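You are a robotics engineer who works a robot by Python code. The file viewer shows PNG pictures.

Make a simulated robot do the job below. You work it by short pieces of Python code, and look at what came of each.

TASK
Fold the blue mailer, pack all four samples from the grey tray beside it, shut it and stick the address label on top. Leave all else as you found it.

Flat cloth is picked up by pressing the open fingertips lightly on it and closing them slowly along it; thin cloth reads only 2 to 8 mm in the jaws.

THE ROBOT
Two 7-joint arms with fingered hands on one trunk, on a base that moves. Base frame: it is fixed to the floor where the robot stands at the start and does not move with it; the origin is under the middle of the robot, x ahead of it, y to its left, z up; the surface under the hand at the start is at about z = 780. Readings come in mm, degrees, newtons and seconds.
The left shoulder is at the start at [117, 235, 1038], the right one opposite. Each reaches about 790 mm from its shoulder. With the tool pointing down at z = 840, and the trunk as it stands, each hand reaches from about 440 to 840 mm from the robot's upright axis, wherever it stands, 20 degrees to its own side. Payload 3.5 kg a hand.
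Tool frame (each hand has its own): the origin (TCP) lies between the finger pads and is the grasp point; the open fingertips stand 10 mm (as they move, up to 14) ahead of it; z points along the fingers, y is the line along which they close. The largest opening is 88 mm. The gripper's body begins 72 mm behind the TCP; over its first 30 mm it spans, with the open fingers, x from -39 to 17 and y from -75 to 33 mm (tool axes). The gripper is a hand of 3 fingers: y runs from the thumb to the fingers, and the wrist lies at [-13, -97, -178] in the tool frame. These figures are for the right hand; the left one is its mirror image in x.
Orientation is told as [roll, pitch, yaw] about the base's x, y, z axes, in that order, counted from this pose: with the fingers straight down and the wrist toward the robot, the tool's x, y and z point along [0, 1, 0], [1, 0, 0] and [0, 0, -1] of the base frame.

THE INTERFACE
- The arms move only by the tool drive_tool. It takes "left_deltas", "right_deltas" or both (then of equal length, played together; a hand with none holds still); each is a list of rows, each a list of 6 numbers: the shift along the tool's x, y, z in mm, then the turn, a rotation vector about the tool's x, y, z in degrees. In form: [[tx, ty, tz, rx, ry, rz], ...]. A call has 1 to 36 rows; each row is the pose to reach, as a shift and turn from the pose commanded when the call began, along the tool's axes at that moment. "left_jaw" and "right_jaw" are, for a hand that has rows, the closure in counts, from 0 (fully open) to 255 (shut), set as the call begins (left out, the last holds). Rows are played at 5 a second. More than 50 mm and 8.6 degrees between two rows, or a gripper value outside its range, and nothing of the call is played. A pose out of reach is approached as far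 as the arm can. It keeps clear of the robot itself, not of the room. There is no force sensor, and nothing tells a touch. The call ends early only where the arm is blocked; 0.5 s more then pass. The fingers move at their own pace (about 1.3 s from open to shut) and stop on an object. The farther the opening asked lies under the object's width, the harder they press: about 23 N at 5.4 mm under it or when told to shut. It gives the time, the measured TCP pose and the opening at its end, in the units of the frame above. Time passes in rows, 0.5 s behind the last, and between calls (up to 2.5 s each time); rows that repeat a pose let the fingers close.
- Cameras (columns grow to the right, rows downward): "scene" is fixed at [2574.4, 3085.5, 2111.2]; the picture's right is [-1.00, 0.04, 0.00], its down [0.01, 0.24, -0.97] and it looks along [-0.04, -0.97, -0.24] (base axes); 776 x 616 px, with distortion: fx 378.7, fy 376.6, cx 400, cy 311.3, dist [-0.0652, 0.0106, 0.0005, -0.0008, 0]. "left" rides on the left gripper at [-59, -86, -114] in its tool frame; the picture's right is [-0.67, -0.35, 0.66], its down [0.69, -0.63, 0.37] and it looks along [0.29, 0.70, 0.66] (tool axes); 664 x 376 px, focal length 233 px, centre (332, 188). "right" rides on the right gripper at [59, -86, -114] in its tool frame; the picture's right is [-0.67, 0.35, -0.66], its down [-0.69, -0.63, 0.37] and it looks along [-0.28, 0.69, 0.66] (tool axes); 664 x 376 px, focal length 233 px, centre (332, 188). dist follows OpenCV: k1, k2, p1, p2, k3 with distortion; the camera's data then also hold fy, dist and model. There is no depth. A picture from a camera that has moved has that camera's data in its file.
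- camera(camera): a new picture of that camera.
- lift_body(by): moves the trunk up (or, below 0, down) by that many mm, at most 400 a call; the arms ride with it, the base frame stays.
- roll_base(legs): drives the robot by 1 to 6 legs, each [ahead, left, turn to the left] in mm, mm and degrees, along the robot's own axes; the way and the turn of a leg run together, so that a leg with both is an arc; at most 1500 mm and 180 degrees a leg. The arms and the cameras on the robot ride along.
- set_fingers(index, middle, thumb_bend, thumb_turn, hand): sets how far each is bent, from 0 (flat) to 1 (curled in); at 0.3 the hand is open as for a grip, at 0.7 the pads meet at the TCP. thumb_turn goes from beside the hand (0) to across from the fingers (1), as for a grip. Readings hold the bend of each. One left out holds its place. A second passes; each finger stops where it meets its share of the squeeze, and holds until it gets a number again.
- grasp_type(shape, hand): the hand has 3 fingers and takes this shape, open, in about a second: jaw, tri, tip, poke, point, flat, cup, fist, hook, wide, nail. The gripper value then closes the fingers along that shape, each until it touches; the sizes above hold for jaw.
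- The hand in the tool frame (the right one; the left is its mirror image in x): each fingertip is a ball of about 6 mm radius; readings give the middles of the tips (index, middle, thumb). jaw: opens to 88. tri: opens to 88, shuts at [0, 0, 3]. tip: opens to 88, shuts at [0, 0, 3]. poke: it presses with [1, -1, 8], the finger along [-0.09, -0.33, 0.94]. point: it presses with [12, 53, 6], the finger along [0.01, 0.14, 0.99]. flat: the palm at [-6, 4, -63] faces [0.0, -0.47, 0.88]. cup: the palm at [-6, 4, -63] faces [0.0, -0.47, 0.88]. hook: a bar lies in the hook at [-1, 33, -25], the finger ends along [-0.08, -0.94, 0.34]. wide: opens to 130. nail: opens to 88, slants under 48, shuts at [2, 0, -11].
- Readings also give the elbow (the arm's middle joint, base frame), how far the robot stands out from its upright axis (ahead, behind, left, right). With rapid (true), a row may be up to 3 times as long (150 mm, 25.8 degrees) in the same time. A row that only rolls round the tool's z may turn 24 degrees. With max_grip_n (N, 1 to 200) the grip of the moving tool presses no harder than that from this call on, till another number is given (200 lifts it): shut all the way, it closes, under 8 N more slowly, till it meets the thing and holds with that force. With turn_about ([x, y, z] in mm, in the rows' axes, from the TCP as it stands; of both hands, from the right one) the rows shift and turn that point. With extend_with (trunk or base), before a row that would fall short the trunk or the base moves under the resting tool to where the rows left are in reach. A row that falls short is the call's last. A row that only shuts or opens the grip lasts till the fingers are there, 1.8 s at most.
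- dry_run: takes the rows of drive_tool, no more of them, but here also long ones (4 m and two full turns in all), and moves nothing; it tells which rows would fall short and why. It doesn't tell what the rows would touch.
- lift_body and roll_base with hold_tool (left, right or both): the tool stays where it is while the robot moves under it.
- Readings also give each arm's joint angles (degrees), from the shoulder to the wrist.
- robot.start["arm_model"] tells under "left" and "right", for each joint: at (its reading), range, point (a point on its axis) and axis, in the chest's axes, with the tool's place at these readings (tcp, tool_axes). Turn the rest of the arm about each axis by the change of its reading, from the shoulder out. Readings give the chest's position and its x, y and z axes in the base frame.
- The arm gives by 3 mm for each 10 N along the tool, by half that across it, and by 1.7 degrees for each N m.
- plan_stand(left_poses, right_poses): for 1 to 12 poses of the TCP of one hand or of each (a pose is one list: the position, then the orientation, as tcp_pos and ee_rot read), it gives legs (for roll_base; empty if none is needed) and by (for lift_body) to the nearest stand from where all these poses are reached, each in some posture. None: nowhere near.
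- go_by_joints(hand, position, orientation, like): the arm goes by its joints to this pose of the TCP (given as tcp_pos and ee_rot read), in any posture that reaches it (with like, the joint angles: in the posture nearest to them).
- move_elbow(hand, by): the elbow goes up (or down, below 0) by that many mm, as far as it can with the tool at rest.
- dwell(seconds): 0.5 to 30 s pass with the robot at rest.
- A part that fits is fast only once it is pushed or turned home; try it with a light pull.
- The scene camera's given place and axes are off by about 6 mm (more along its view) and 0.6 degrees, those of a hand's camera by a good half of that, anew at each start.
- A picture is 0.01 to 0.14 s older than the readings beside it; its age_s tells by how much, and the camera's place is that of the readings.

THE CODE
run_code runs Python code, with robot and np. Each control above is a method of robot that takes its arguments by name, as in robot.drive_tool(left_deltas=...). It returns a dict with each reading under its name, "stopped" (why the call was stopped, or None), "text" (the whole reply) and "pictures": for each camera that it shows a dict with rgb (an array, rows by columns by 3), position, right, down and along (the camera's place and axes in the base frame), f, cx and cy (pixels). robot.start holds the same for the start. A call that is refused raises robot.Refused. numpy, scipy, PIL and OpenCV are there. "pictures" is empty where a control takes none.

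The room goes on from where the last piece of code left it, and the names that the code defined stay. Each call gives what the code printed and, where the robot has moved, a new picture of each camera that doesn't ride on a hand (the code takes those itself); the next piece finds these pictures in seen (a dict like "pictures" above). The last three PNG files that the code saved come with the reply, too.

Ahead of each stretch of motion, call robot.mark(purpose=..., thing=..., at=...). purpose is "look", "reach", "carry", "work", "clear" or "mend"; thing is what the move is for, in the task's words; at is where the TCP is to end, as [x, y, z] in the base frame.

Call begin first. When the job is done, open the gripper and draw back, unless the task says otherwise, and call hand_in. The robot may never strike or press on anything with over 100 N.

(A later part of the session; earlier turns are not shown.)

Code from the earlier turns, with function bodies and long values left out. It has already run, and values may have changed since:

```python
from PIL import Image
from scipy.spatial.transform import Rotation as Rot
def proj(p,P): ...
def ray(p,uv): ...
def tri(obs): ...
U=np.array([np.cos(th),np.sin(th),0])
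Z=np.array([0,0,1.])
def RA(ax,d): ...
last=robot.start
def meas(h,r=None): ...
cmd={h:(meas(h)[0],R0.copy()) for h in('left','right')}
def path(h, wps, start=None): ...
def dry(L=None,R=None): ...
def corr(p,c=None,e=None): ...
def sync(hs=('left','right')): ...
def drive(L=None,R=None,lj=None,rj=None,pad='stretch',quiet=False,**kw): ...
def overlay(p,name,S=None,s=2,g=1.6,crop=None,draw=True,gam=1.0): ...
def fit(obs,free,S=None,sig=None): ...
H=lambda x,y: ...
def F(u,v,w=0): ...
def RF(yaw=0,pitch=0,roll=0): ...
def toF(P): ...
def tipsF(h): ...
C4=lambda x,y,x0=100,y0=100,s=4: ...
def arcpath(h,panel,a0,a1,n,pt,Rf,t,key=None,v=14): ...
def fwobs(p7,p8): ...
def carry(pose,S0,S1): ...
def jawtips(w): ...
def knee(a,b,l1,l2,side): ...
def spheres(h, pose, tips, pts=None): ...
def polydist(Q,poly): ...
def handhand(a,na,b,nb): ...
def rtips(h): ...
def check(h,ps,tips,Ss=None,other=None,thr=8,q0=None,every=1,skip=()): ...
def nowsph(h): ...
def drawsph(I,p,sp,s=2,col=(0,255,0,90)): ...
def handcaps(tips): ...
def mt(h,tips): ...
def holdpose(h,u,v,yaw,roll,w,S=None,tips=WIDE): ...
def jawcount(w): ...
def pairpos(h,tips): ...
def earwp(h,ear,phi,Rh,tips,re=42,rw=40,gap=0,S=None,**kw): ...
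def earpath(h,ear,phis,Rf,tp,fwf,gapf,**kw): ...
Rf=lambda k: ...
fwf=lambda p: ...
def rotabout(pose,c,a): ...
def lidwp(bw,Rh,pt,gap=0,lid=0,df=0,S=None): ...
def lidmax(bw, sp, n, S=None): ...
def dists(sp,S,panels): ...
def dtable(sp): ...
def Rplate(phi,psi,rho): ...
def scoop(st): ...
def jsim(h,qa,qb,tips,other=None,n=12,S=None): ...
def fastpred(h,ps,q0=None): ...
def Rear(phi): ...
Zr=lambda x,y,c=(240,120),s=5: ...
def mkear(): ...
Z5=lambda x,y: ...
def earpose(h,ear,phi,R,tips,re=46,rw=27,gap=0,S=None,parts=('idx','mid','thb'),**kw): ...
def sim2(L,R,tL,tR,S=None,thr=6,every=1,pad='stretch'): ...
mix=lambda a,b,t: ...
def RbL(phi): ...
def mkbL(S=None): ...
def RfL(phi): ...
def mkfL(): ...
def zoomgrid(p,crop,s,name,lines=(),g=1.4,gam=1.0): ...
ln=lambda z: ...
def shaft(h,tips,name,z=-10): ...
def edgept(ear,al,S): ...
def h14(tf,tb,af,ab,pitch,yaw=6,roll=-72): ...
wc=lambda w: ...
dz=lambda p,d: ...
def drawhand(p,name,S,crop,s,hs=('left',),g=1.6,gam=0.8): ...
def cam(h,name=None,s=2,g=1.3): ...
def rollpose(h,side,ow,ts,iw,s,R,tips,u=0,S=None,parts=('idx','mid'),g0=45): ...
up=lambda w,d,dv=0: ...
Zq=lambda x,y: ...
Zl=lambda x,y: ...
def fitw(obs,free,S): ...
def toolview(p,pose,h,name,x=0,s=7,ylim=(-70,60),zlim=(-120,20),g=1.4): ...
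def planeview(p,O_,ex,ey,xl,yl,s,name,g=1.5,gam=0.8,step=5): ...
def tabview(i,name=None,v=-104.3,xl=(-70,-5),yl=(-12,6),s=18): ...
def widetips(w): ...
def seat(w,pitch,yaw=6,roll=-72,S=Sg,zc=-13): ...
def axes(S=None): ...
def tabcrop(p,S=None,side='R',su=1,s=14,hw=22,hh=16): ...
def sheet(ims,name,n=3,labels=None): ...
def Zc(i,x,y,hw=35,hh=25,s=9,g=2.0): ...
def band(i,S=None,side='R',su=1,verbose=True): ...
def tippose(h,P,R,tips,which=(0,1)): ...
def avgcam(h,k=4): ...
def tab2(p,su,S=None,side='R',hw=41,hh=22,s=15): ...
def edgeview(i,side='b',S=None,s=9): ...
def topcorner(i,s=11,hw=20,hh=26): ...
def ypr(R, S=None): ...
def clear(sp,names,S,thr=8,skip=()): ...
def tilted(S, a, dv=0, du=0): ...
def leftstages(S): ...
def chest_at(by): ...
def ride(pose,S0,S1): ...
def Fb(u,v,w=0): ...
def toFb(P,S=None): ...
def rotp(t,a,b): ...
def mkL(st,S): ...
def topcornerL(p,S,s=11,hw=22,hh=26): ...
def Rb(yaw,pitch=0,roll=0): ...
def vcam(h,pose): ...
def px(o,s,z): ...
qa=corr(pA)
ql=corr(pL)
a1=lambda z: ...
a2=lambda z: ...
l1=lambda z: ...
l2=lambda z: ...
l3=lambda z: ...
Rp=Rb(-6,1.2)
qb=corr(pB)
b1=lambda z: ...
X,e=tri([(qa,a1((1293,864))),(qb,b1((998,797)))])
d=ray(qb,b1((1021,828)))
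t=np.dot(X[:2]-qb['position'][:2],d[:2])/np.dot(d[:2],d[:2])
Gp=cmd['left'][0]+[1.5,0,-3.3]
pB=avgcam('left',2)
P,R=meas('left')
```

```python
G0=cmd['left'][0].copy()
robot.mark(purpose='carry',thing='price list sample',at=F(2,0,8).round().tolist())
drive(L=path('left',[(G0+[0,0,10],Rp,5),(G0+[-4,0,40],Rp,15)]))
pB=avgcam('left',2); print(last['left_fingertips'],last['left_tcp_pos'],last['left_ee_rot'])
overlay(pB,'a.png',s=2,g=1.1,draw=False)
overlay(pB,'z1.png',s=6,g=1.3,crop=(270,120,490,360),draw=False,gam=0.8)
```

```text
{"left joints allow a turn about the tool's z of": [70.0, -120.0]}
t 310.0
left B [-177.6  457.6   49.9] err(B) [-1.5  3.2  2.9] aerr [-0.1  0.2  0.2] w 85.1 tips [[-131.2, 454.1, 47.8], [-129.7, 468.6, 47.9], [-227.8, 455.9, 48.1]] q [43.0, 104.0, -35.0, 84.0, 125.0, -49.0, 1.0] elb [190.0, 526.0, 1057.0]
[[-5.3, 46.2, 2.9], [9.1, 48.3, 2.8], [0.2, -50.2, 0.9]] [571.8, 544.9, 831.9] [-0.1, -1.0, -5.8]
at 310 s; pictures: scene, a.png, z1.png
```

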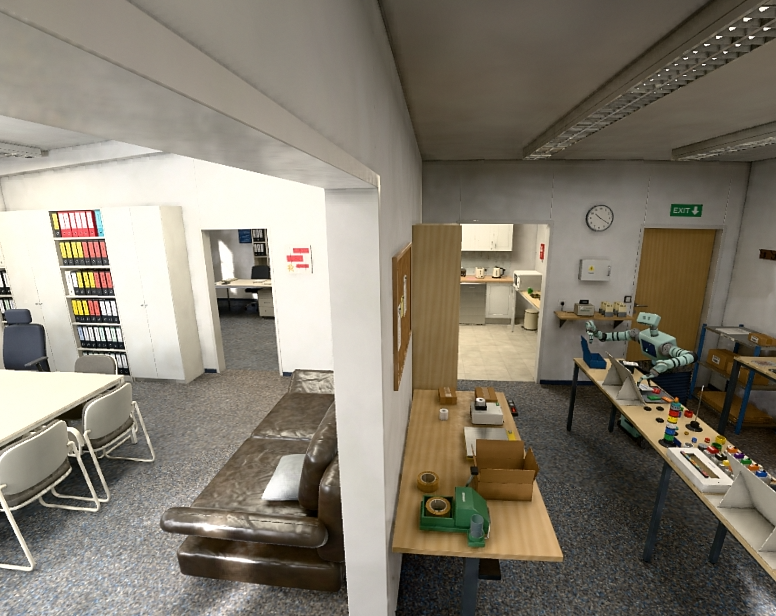

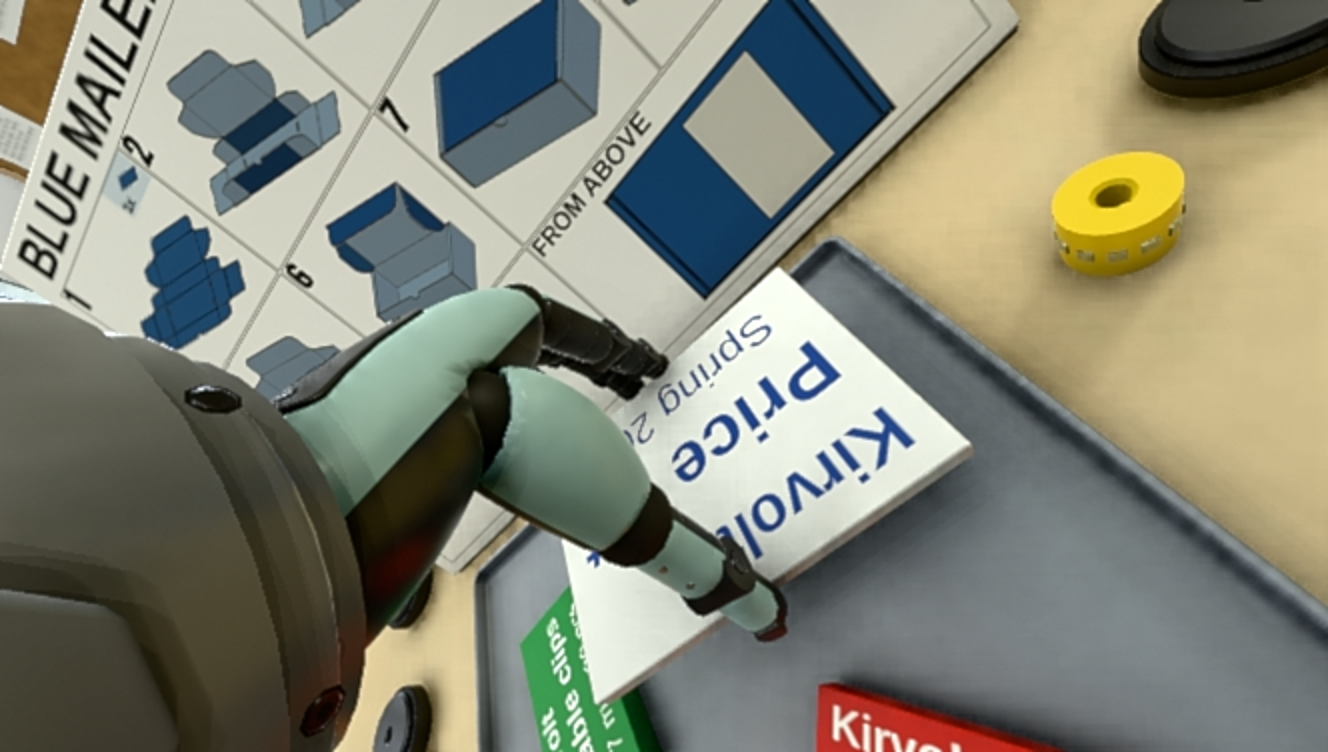

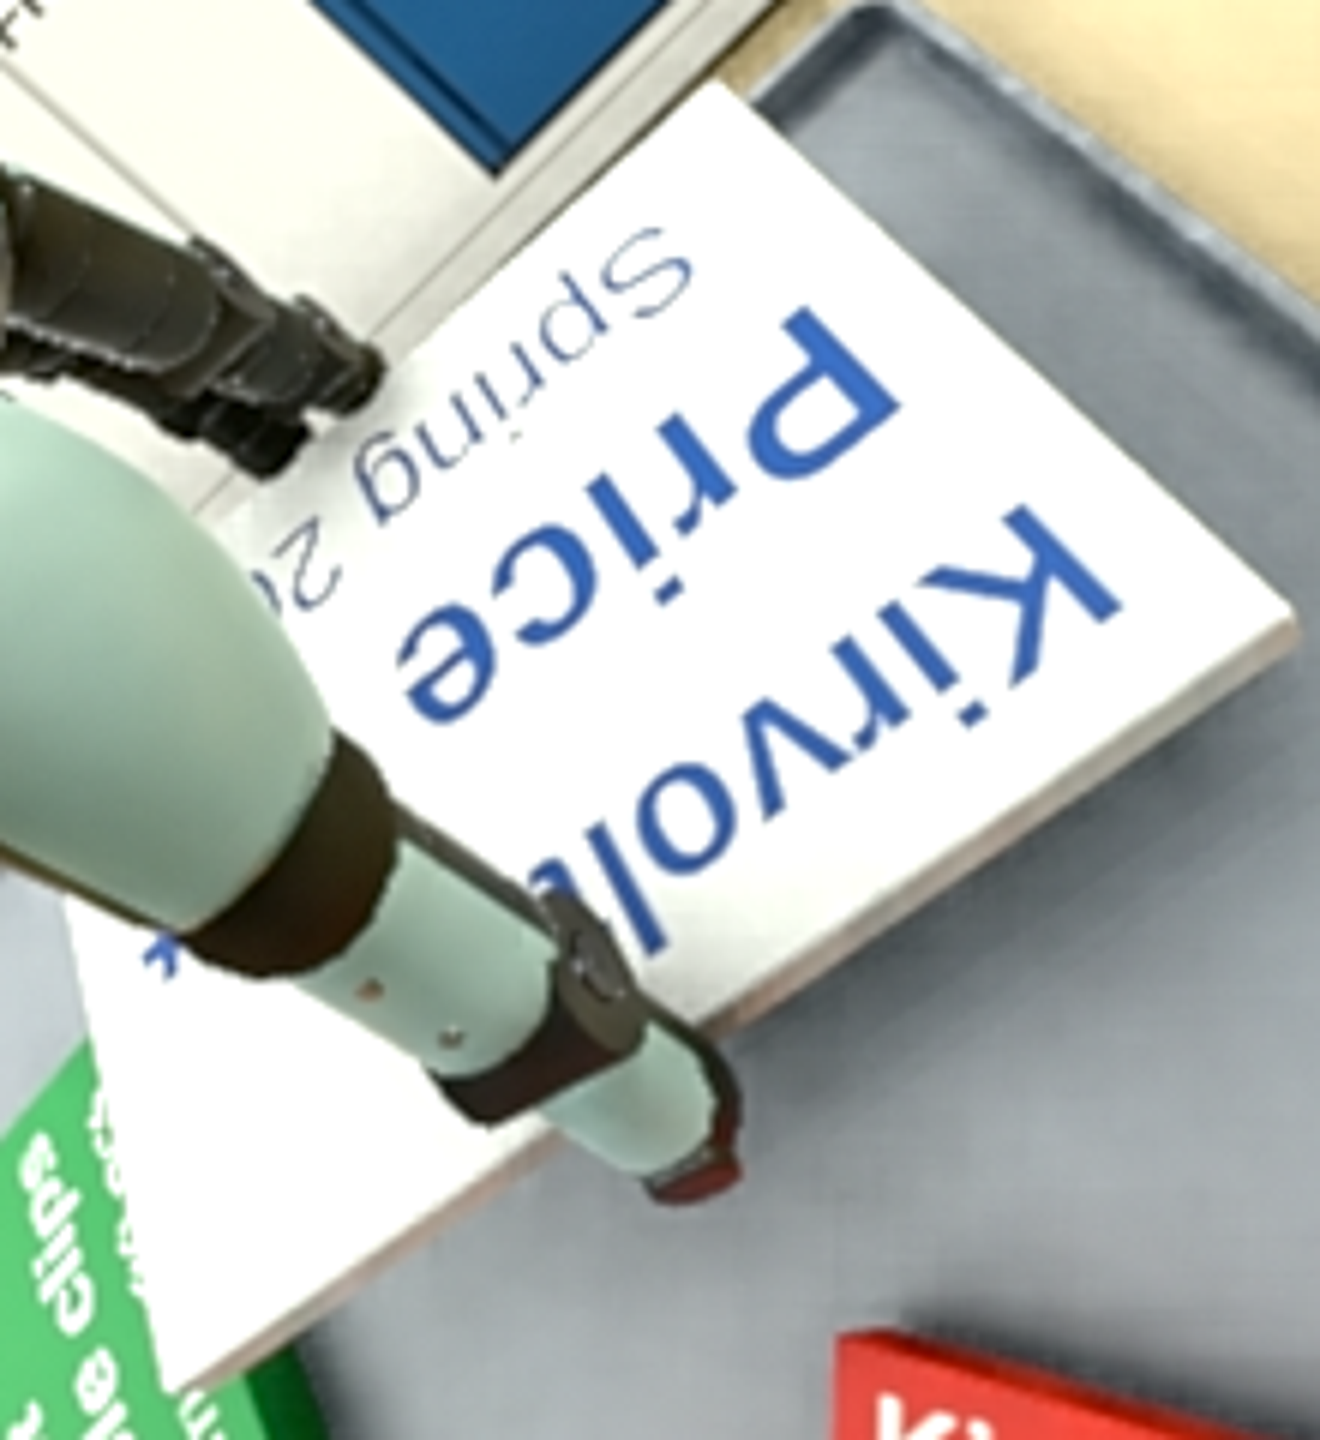

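```python
from scipy.optimize import least_squares
def rectfit(p,uvs,objs,x0):
    q=corr(p)
    def f(x):
        Rm=Rot.from_rotvec(x[3:]).as_matrix(); P=x[:3]+np.array(objs,float)@Rm.T
        return (proj(q,P)[0]-np.array(uvs)).ravel()
    r=least_squares(f,x0); return r.x,np.abs(r.fun).max()
c1=lambda z:px((270,120),6,z)
# object frame: x toward far edge, y to left ; features from triangulation
cen=np.array([578.6,542.6,788.5]); Ro=RA(Z,-6)
fe=[(618.0,474.0),(527.7,483.6),(541.2,611.0),(537.9,507),(568.2,520.1)]
objs=[Ro.T@(np.r_[a,788.5]-cen) for a in fe]; print(np.round(objs,1))
x,e=rectfit(pB,[c1((715,77)),c1((1297,613)),c1((172,1392)),c1((972,715)),c1((668,591))],objs,np.r_[572,545,828,0,0,-0.1]); print(x[:3].round(1),np.degrees(x[3:]).round(1),e)
P,R=meas('left'); Rl=Rot.from_rotvec(x[3:]).as_matrix(); print('in tool',(R.T@(x[:3]-P)).round(1), (R.T@Rl).round(3))
sync(['left'])
ps2=path('left',[(np.array([570,520,880.]),None,25),(np.array([575,330,900.]),None),(F(-10,60,122),RF(0,1)),(F(-1,0,100),RF(0,1),30),(F(0,0,8),RF(0,1),20)])
print(len(ps2)); qq=check('left',ps2,rtips('left'),thr=20,other=nowsph('right'),every=2)
dry(L=ps2);
```

```text
[[ 46.4 -64.1   0. ]
 [-44.5 -64.    0. ]
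 [-44.3  64.1   0. ]
 [-36.8 -39.7   0. ]
 [ -8.  -23.5   0. ]]
[569.2 543.6 826.4] [ 4.2 -0.1 -6.6] 0.5276209862496444
in tool [-1.5 -2.6  5.5] [[-0.014  0.997 -0.075]
 [ 1.     0.016  0.019]
 [ 0.02  -0.075 -0.997]]
25
0 [46, 104, -35, 84, 124, -52, 4]  ez 1055 {} (371.6, 'upper', 'upper')
2 [49, 106, -33, 87, 124, -56, 9]  ez 1069 {} (371.4, 'upper', 'upper')
4 [53, 104, -32, 100, 111, -60, 30]  ez 1066 {} (371.0, 'upper', 'upper')
6 [62, 97, -32, 109, 102, -72, 51]  ez 1043 {} (370.2, 'upper', 'upper')
8 [72, 86, -36, 113, 98, -85, 67]  ez 1017 {} (369.2, 'upper', 'upper')
10 [82, 74, -42, 112, 95, -95, 77]  ez 1001 {} (351.2, 'cam', 'idx')
12 [89, 62, -47, 107, 93, -101, 84]  ez 996 {} (281.2, 'cam', 'palm')
14 [95, 50, -52, 99, 90, -104, 88]  ez 996 {} (211.3, 'cam', 'palm')
16 [101, 38, -55, 88, 87, -103, 88]  ez 999 {} (141.5, 'cam', 'palm')
18 [102, 31, -57, 83, 84, -102, 90]  ez 994 {} (105.2, 'cam', 'palm')
20 [101, 28, -59, 81, 80, -100, 90]  ez 982 {'thb-fw': 15.0, 'idx-bw': 16.1, 'mid-bw': 14.3, 'idx-lid': 15.2, 'mid-lid': 13.2} (87.8, 'cam', 'idx')
22 [97, 27, -60, 81, 75, -96, 90]  ez 961 {'thb-fw': 7.2, 'idx-bw': 12.7, 'mid-bw': 10.0, 'idx-lid': 14.2, 'mid-lid': 9.8} (92.0, 'cam', 'idx')
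24 [94, 26, -62, 80, 70, -92, 89]  ez 941 {'thb-floor': -0.3, 'idx-floor': -0.6, 'mid-floor': -0.5, 'thb-fw': 6.9, 'idx-bw': 12.3, 'mid-bw': 8.3, 'thb-TABLE': 1.7, 'idx-TABLE': 1.4, 'mid-TABLE': 1.5} (100.6, 'cam', 'idx')
every row is in reach
left fingertips at the last pose, as now bent (base frame): [[689.0, -62.0, 787.0], [694.0, -49.0, 787.0], [596.0, -39.0, 787.0]]
at 310 s; pictures: scene
```

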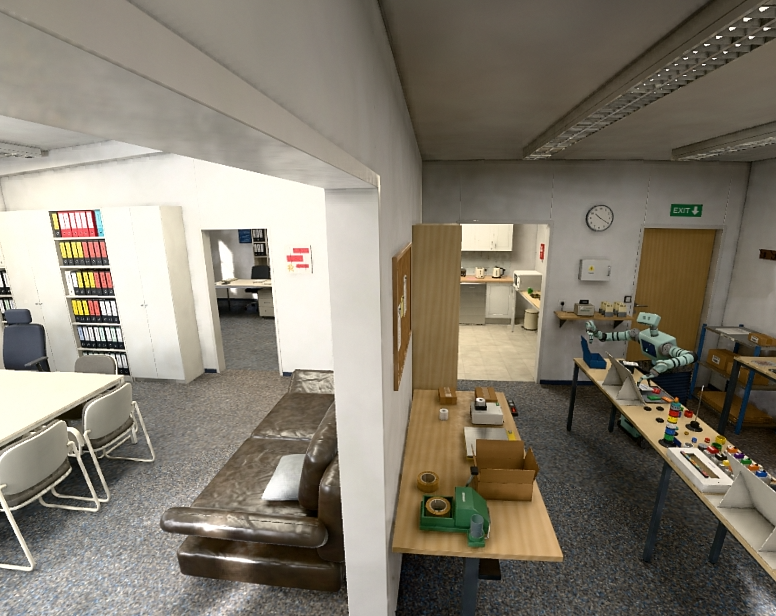

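```python
robot.mark(purpose='carry',thing='price list sample',at=F(2,0,8).round().tolist())
ps2=path('left',[(np.array([571,538,850.]),None,20),(np.array([570,505,882.]),None,25),(np.array([575,330,900.]),None,36),(F(-10,70,122),RF(0,1),36),(F(-3,18,110),RF(0,1),28),(F(0,0,95),RF(0,1),18)])
drive(L=ps2)
pB=avgcam('left',2); pR=avgcam('right',2); print(last['left_fingertips'],last['left_tcp_pos'],last['left_ee_rot'],tipsF('left'))
overlay(pB,'a.png',s=2,g=1.3,gam=0.8)
overlay(pR,'b.png',s=2,g=1.3,gam=0.8)
```

```text
{"left joints allow a turn about the tool's z of": [100.0, -70.0]}
t 315.2
left B [ -22.5 -119.7   95.9] err(B) [-0.4 -1.1  0.9] aerr [ 0.3 -0.2  0.1] w 70.9 tips [[18.4, -126.1, 92.9], [19.5, -112.6, 94.0], [-63.4, -118.0, 92.1]] q [103.0, 28.0, -59.0, 81.0, 82.0, -101.0, 91.0] elb [435.0, 245.0, 998.0]
[[-4.4, 41.1, 3.8], [9.2, 41.5, 2.7], [-0.4, -41.0, 3.0]] [645.1, -48.4, 877.9] [0.3, -1.1, -10.9] [[40.8, -5.4, 92.9], [41.2, 8.2, 94.0], [-41.3, -1.5, 92.1]]
at 315 s; pictures: scene, a.png, b.png
```

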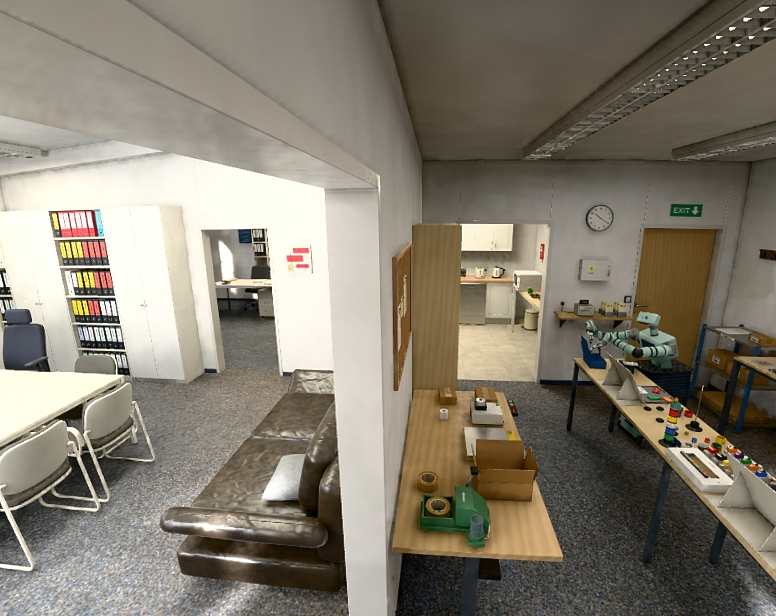

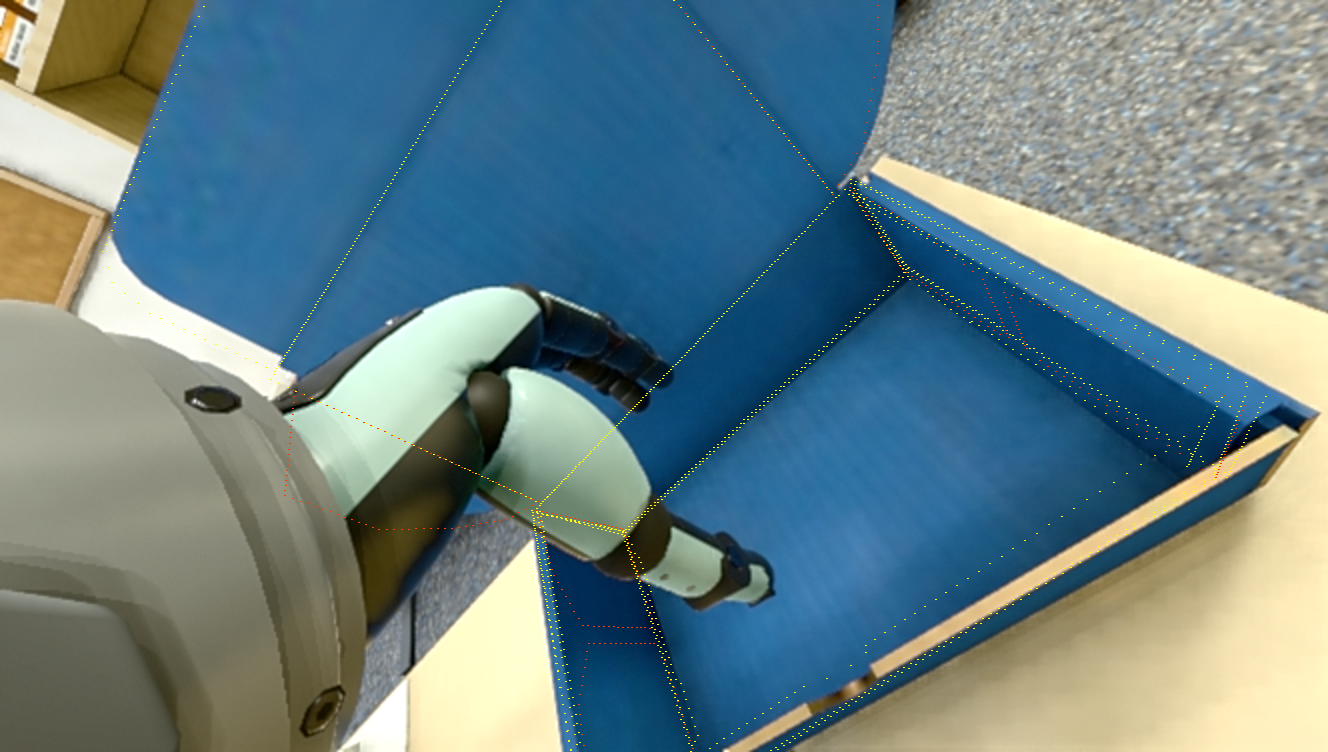

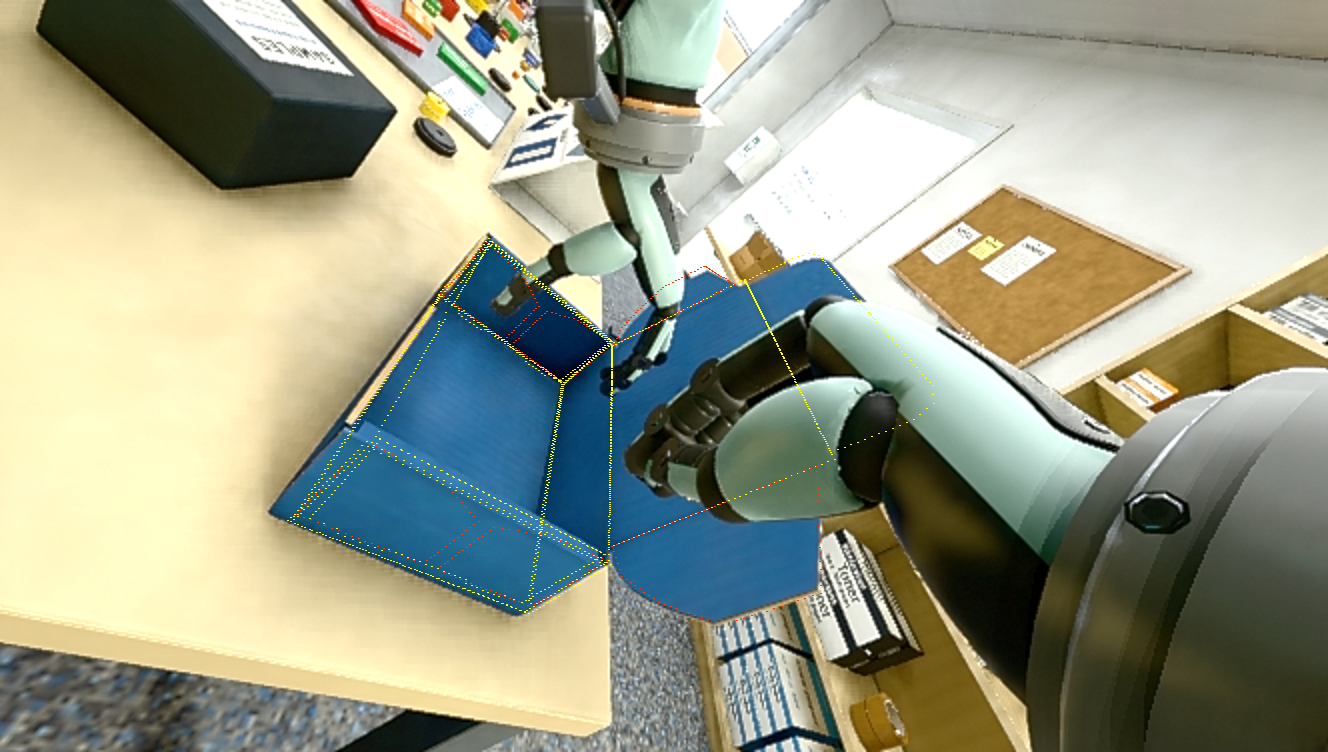

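```python
pR=avgcam('right',8)
overlay(pR,'z1.png',s=12,g=1.0,crop=(170,0,280,90),draw=False)
planeview(pR,np.array([0,0,789.]),np.array([0,-1,0.]),np.array([-1,0,0.]),(-800,-360),(-700,-380),3,'t1.png',g=1.0,gam=1.2,step=20)
ims=[robot.camera(camera='scene')['pictures']['scene']['rgb'].astype(float) for _ in range(6)]
Image.fromarray(np.mean(ims,0).astype('u1')[360:420,610:700]).resize((1260,840),Image.BICUBIC).save('s.png')
```

```text
at 315 s; pictures: z1.png, t1.png, s.png
```

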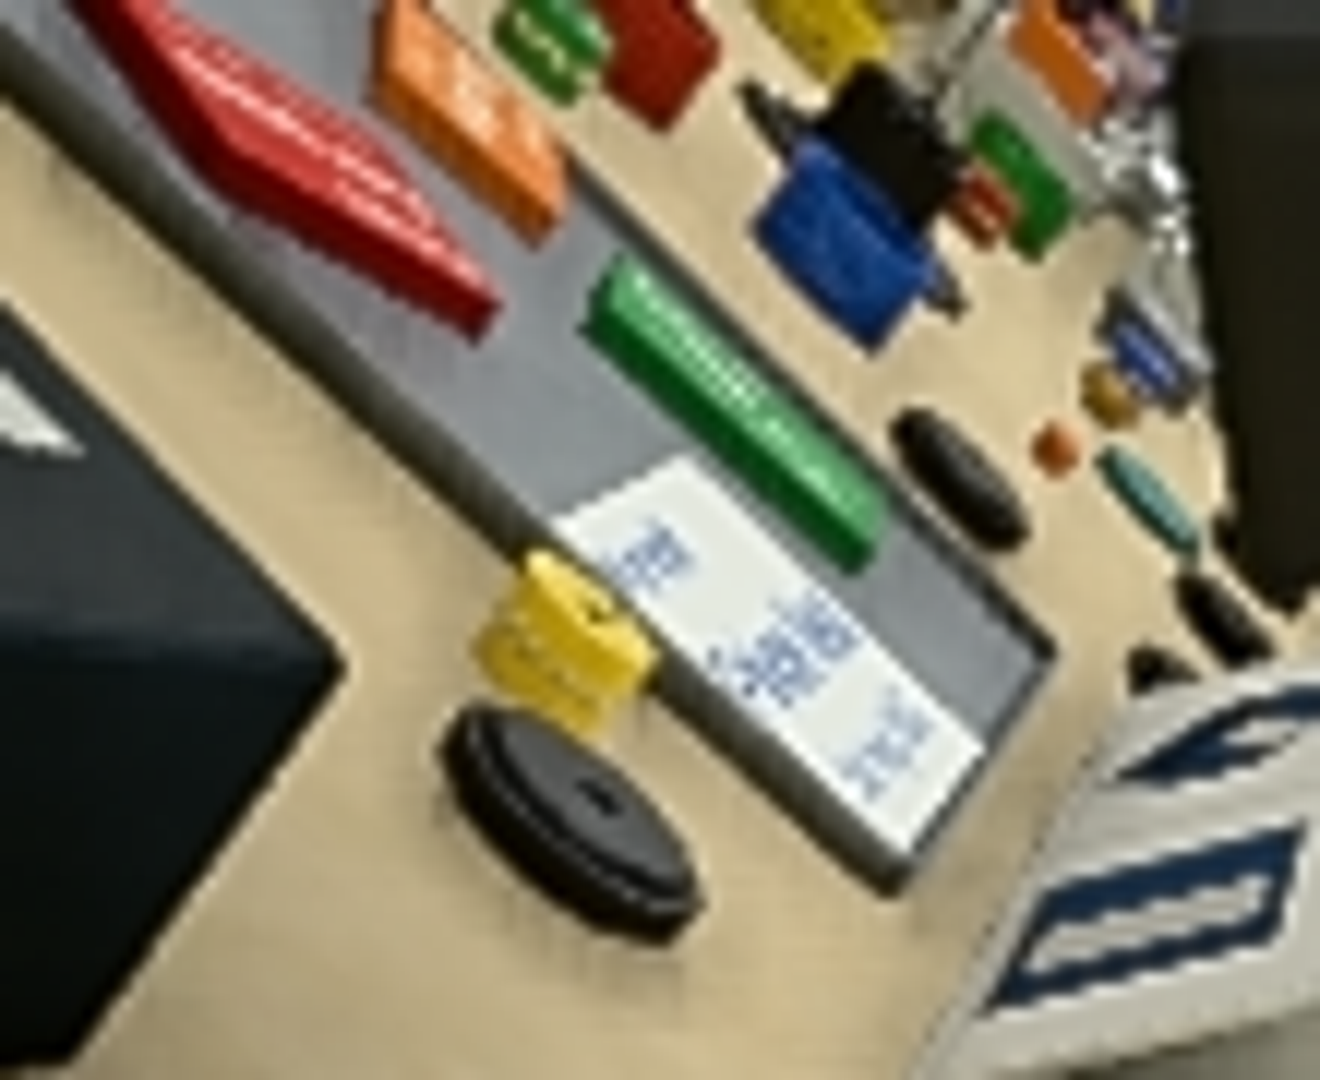

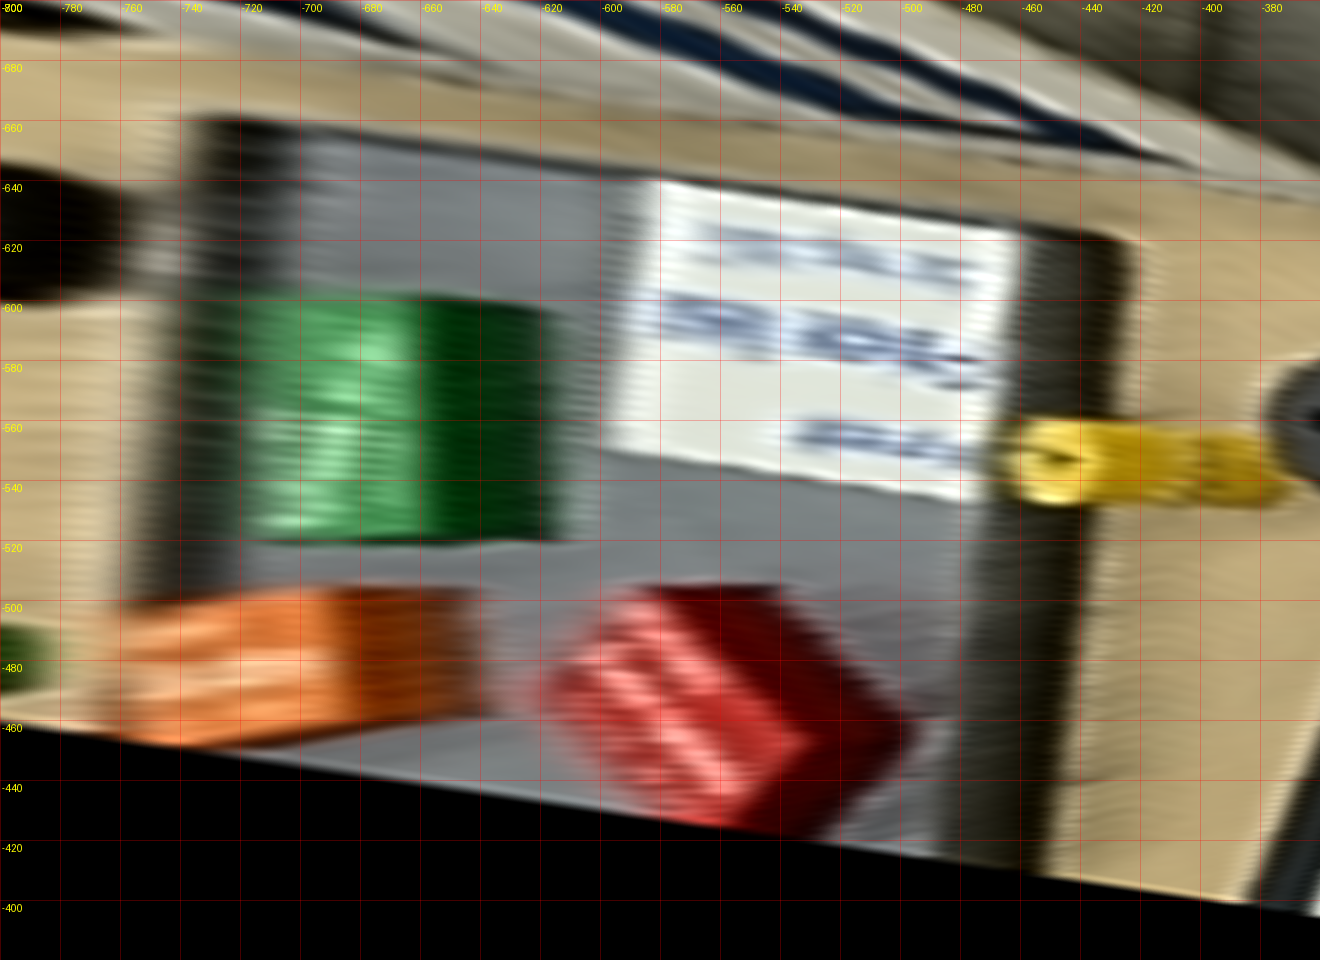

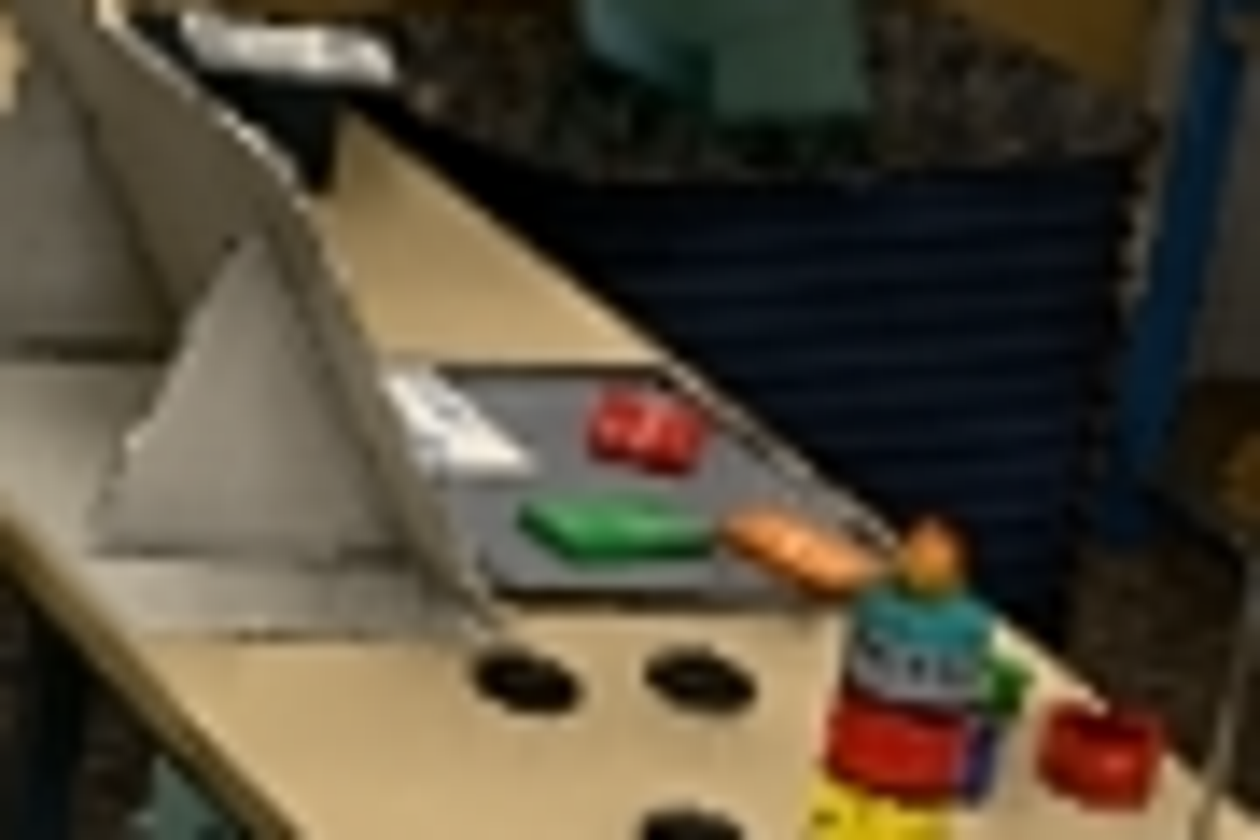

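```python
Rp=Rb(-8,0)
pre=np.array([586,528,835.])
robot.mark(purpose='mend',thing='price list sample',at=pre.round().tolist())
ps=path('left',[(F(-12,50,122),RF(0,0),35),(np.array([580,330,895.]),Rp,48),(np.array([584,490,862.]),Rp,45),(pre,Rp,25)])
qq=check('left',ps,widetips(60),thr=20,every=2)
drive(L=ps,lj=wc(58),max_grip_n=200)
pA=avgcam('left',4); print(last['left_fingertips'],last['left_tcp_pos'],last['left_ee_rot'])
overlay(pA,'a.png',s=2,g=1.1,draw=False)
planeview(pA,np.array([0,0,789.]),np.array([0,-1,0.]),np.array([-1,0,0.]),(-640,-430),(-670,-480),6,'t1.png',g=1.2,gam=0.9,step=10)
```

```text
0 [102, 33, -58, 84, 85, -102, 90]  ez 1000 {} 
2 [98, 45, -54, 95, 90, -103, 88]  ez 1003 {} 
4 [90, 60, -49, 106, 93, -100, 83]  ez 1000 {} 
6 [80, 76, -42, 111, 96, -92, 72]  ez 1005 {} 
8 [66, 90, -34, 110, 100, -79, 56]  ez 1028 {} 
10 [55, 97, -30, 101, 106, -66, 36]  ez 1042 {} 
12 [48, 99, -29, 88, 116, -60, 15]  ez 1042 {} 
14 [45, 96, -29, 80, 119, -58, 5]  ez 1026 {'thb-TRAY': 15.5, 'idx-TRAY': 14.0, 'mid-TRAY': 13.5} 
{"left joints allow a turn about the tool's z of": [70.0, -120.0]}
t 318.7
left B [-165.4  442.9   50.4] err(B) [-4.2  0.  -2.6] aerr [-0.1 -0.1 -0.1] w 58.5 tips [[-130.7, 437.3, 47.7], [-130.7, 452.0, 47.2], [-200.2, 442.9, 47.0]] q [44.0, 99.0, -29.0, 82.0, 120.0, -56.0, 5.0] elb [198.0, 528.0, 1032.0]
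[[-5.5, 34.8, 2.8], [9.2, 34.7, 3.2], [0.0, -34.8, 3.3]] [581.8, 528.6, 832.4] [-0.1, -0.1, -8.1]
at 319 s; pictures: scene, a.png, t1.png
```

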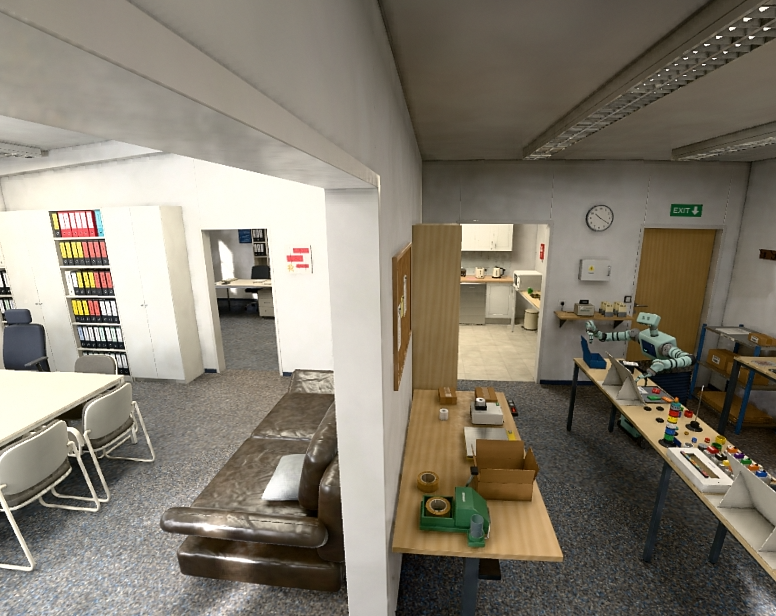

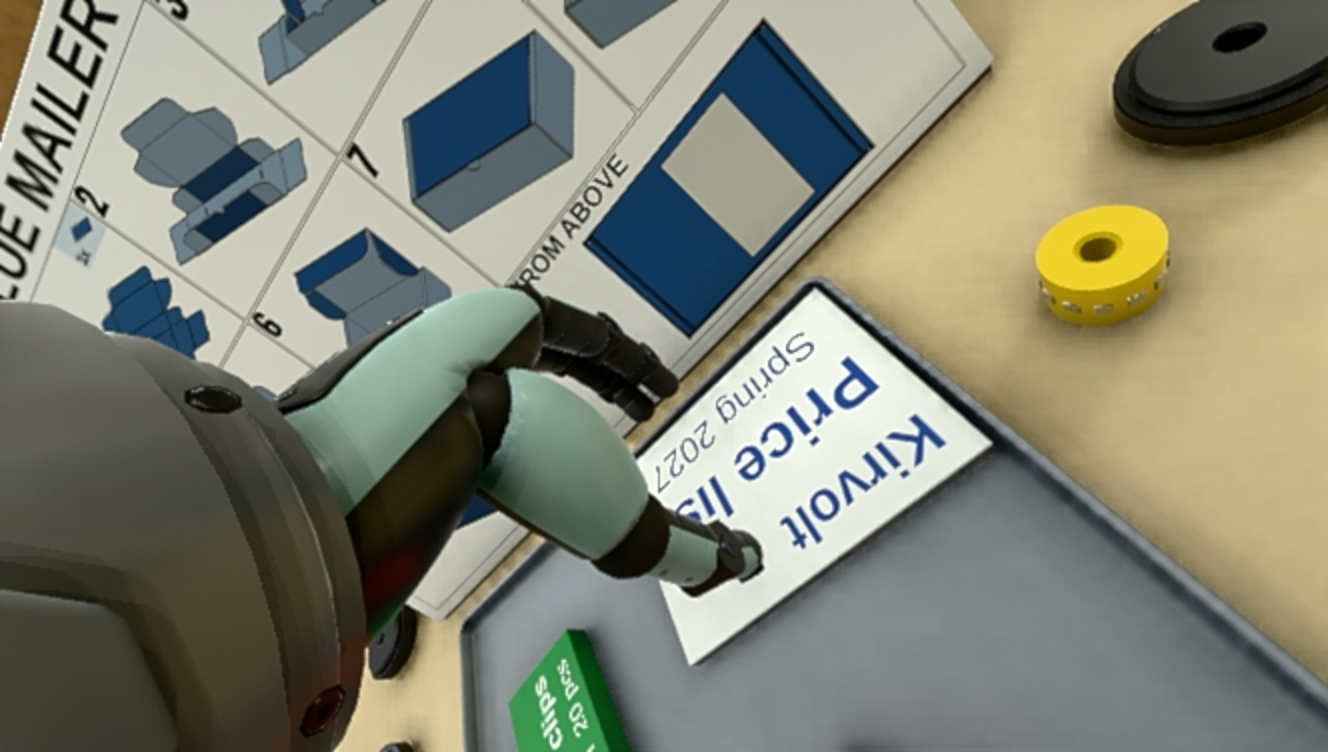

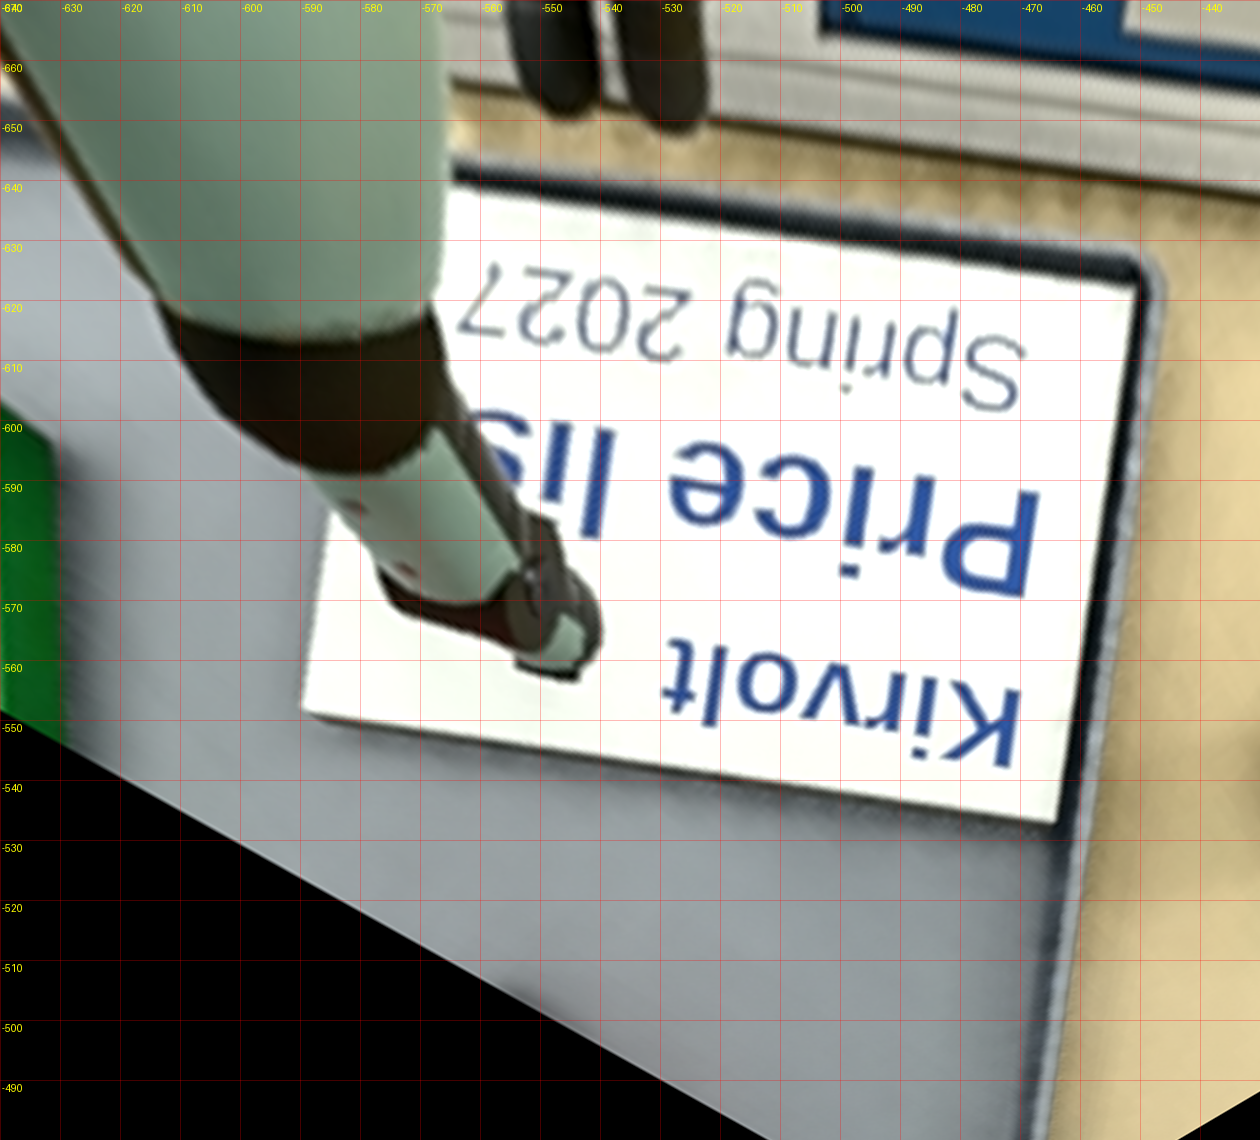

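```python
sync(['left'])
Rp=Rb(-8.2,0); ep=Rp[:,1].copy(); eq=Rp[:,0].copy()
C0=np.array([585.5,521.5,797.5])
robot.mark(purpose='mend',thing='price list sample',at=(C0-22*ep+12*eq).round().tolist())
drive(L=path('left',[(C0+[0,0,9],Rp,15),(C0,Rp,4.5)]))
P,R=meas('left'); print([(P+R@np.array(t)).round(1) for t in last['left_fingertips']])
```

```text
{"left joints allow a turn about the tool's z of": [70.0, -120.0]}
t 320.0
left B [-156.1  436.    19. ] err(B) [ 4.7 -0.4  3.5] aerr [ 0.2 -0.3  0.2] w 58.1 tips [[-121.3, 430.5, 16.4], [-121.4, 445.2, 16.0], [-190.9, 436.0, 15.5]] q [44.0, 95.0, -31.0, 82.0, 115.0, -53.0, 6.0] elb [206.0, 530.0, 1014.0]
[array([623.8, 510.2, 798.4]), array([625.8, 524.8, 798. ]), array([555.7, 525.4, 797.5])]
at 320 s; pictures: scene
```

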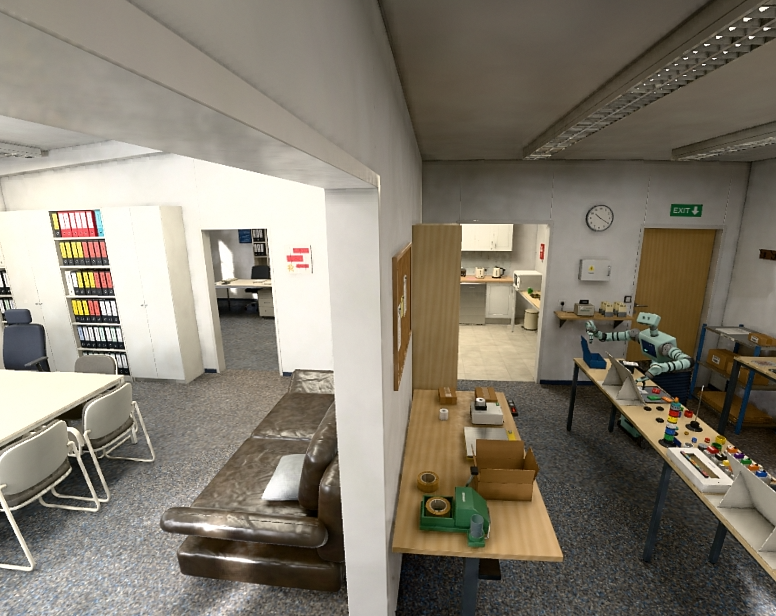

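```python
cmd['left']=(cmd['left'][0]+4.3*U+np.array([0,0,2.9]),cmd['left'][1])
C0=np.array([586,521.5,797.3])
drive(L=[(C0,Rp)]); P,R=meas('left'); print([(P+R@np.array(t)).round(1) for t in last['left_fingertips']])
```

```text
{"left joints allow a turn about the tool's z of": [70.0, -120.0]}
t 320.7
left B [-159.3  435.3   19.1] err(B) [ 1.  -1.2  3.8] aerr [ 0.3 -0.2  0.2] w 58.6 tips [[-124.5, 429.8, 16.4], [-123.3, 445.3, 16.5], [-194.1, 435.3, 15.7]] q [43.0, 96.0, -30.0, 83.0, 115.0, -52.0, 6.0] elb [206.0, 529.0, 1015.0]
[array([620.5, 509.9, 798.4]), array([623.9, 525.1, 798.5]), array([552.4, 525.1, 797.7])]
at 321 s; pictures: scene
```

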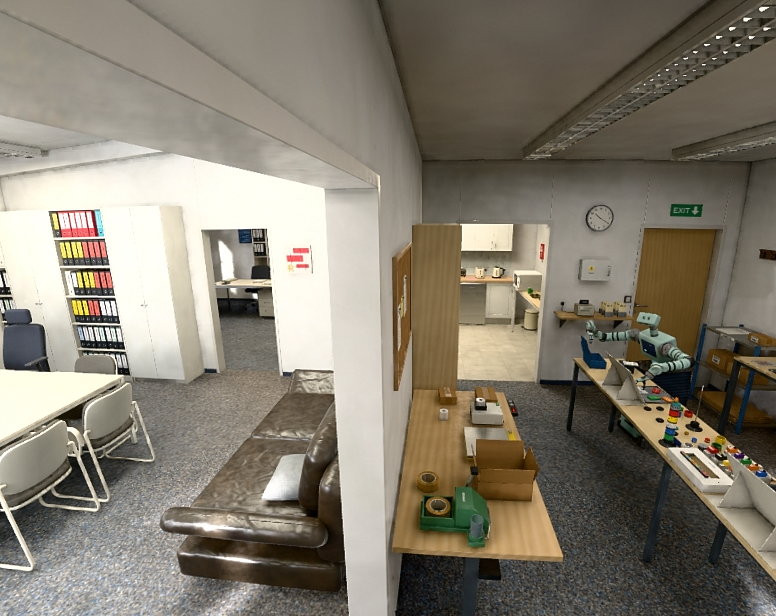

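```python
C1=C0+np.array([0,0,2.0]); 
drive(L=path('left',[(C1-4*ep+2*eq,Rp,5),(C1-21*ep+12*eq,Rp,7)]))
pA=avgcam('left',3); print(last['left_fingertips'],last['left_tcp_pos'],last['left_ee_rot'])
overlay(pA,'a.png',s=2,g=1.1,draw=False)
planeview(pA,np.array([0,0,789.]),np.array([0,-1,0.]),np.array([-1,0,0.]),(-640,-430),(-670,-480),6,'t1.png',g=1.2,gam=0.9,step=10)
```

```text
{"left joints allow a turn about the tool's z of": [70.0, -120.0]}
t 321.9
left B [-180.4  448.2   17.7] err(B) [ 0.8 -0.4  0.4] aerr [ 0.1 -0.4  0. ] w 59.0 tips [[-145.6, 442.5, 15.1], [-146.3, 457.0, 15.1], [-216.1, 448.2, 14.6]] q [36.0, 101.0, -28.0, 84.0, 122.0, -47.0, -0.0] elb [188.0, 533.0, 1034.0]
[[-5.5, 34.8, 2.8], [9.0, 34.1, 2.9], [-0.1, -35.7, 2.9]] [567.7, 535.9, 799.7] [0.2, -0.4, -8.2]
at 322 s; pictures: scene, a.png, t1.png
```

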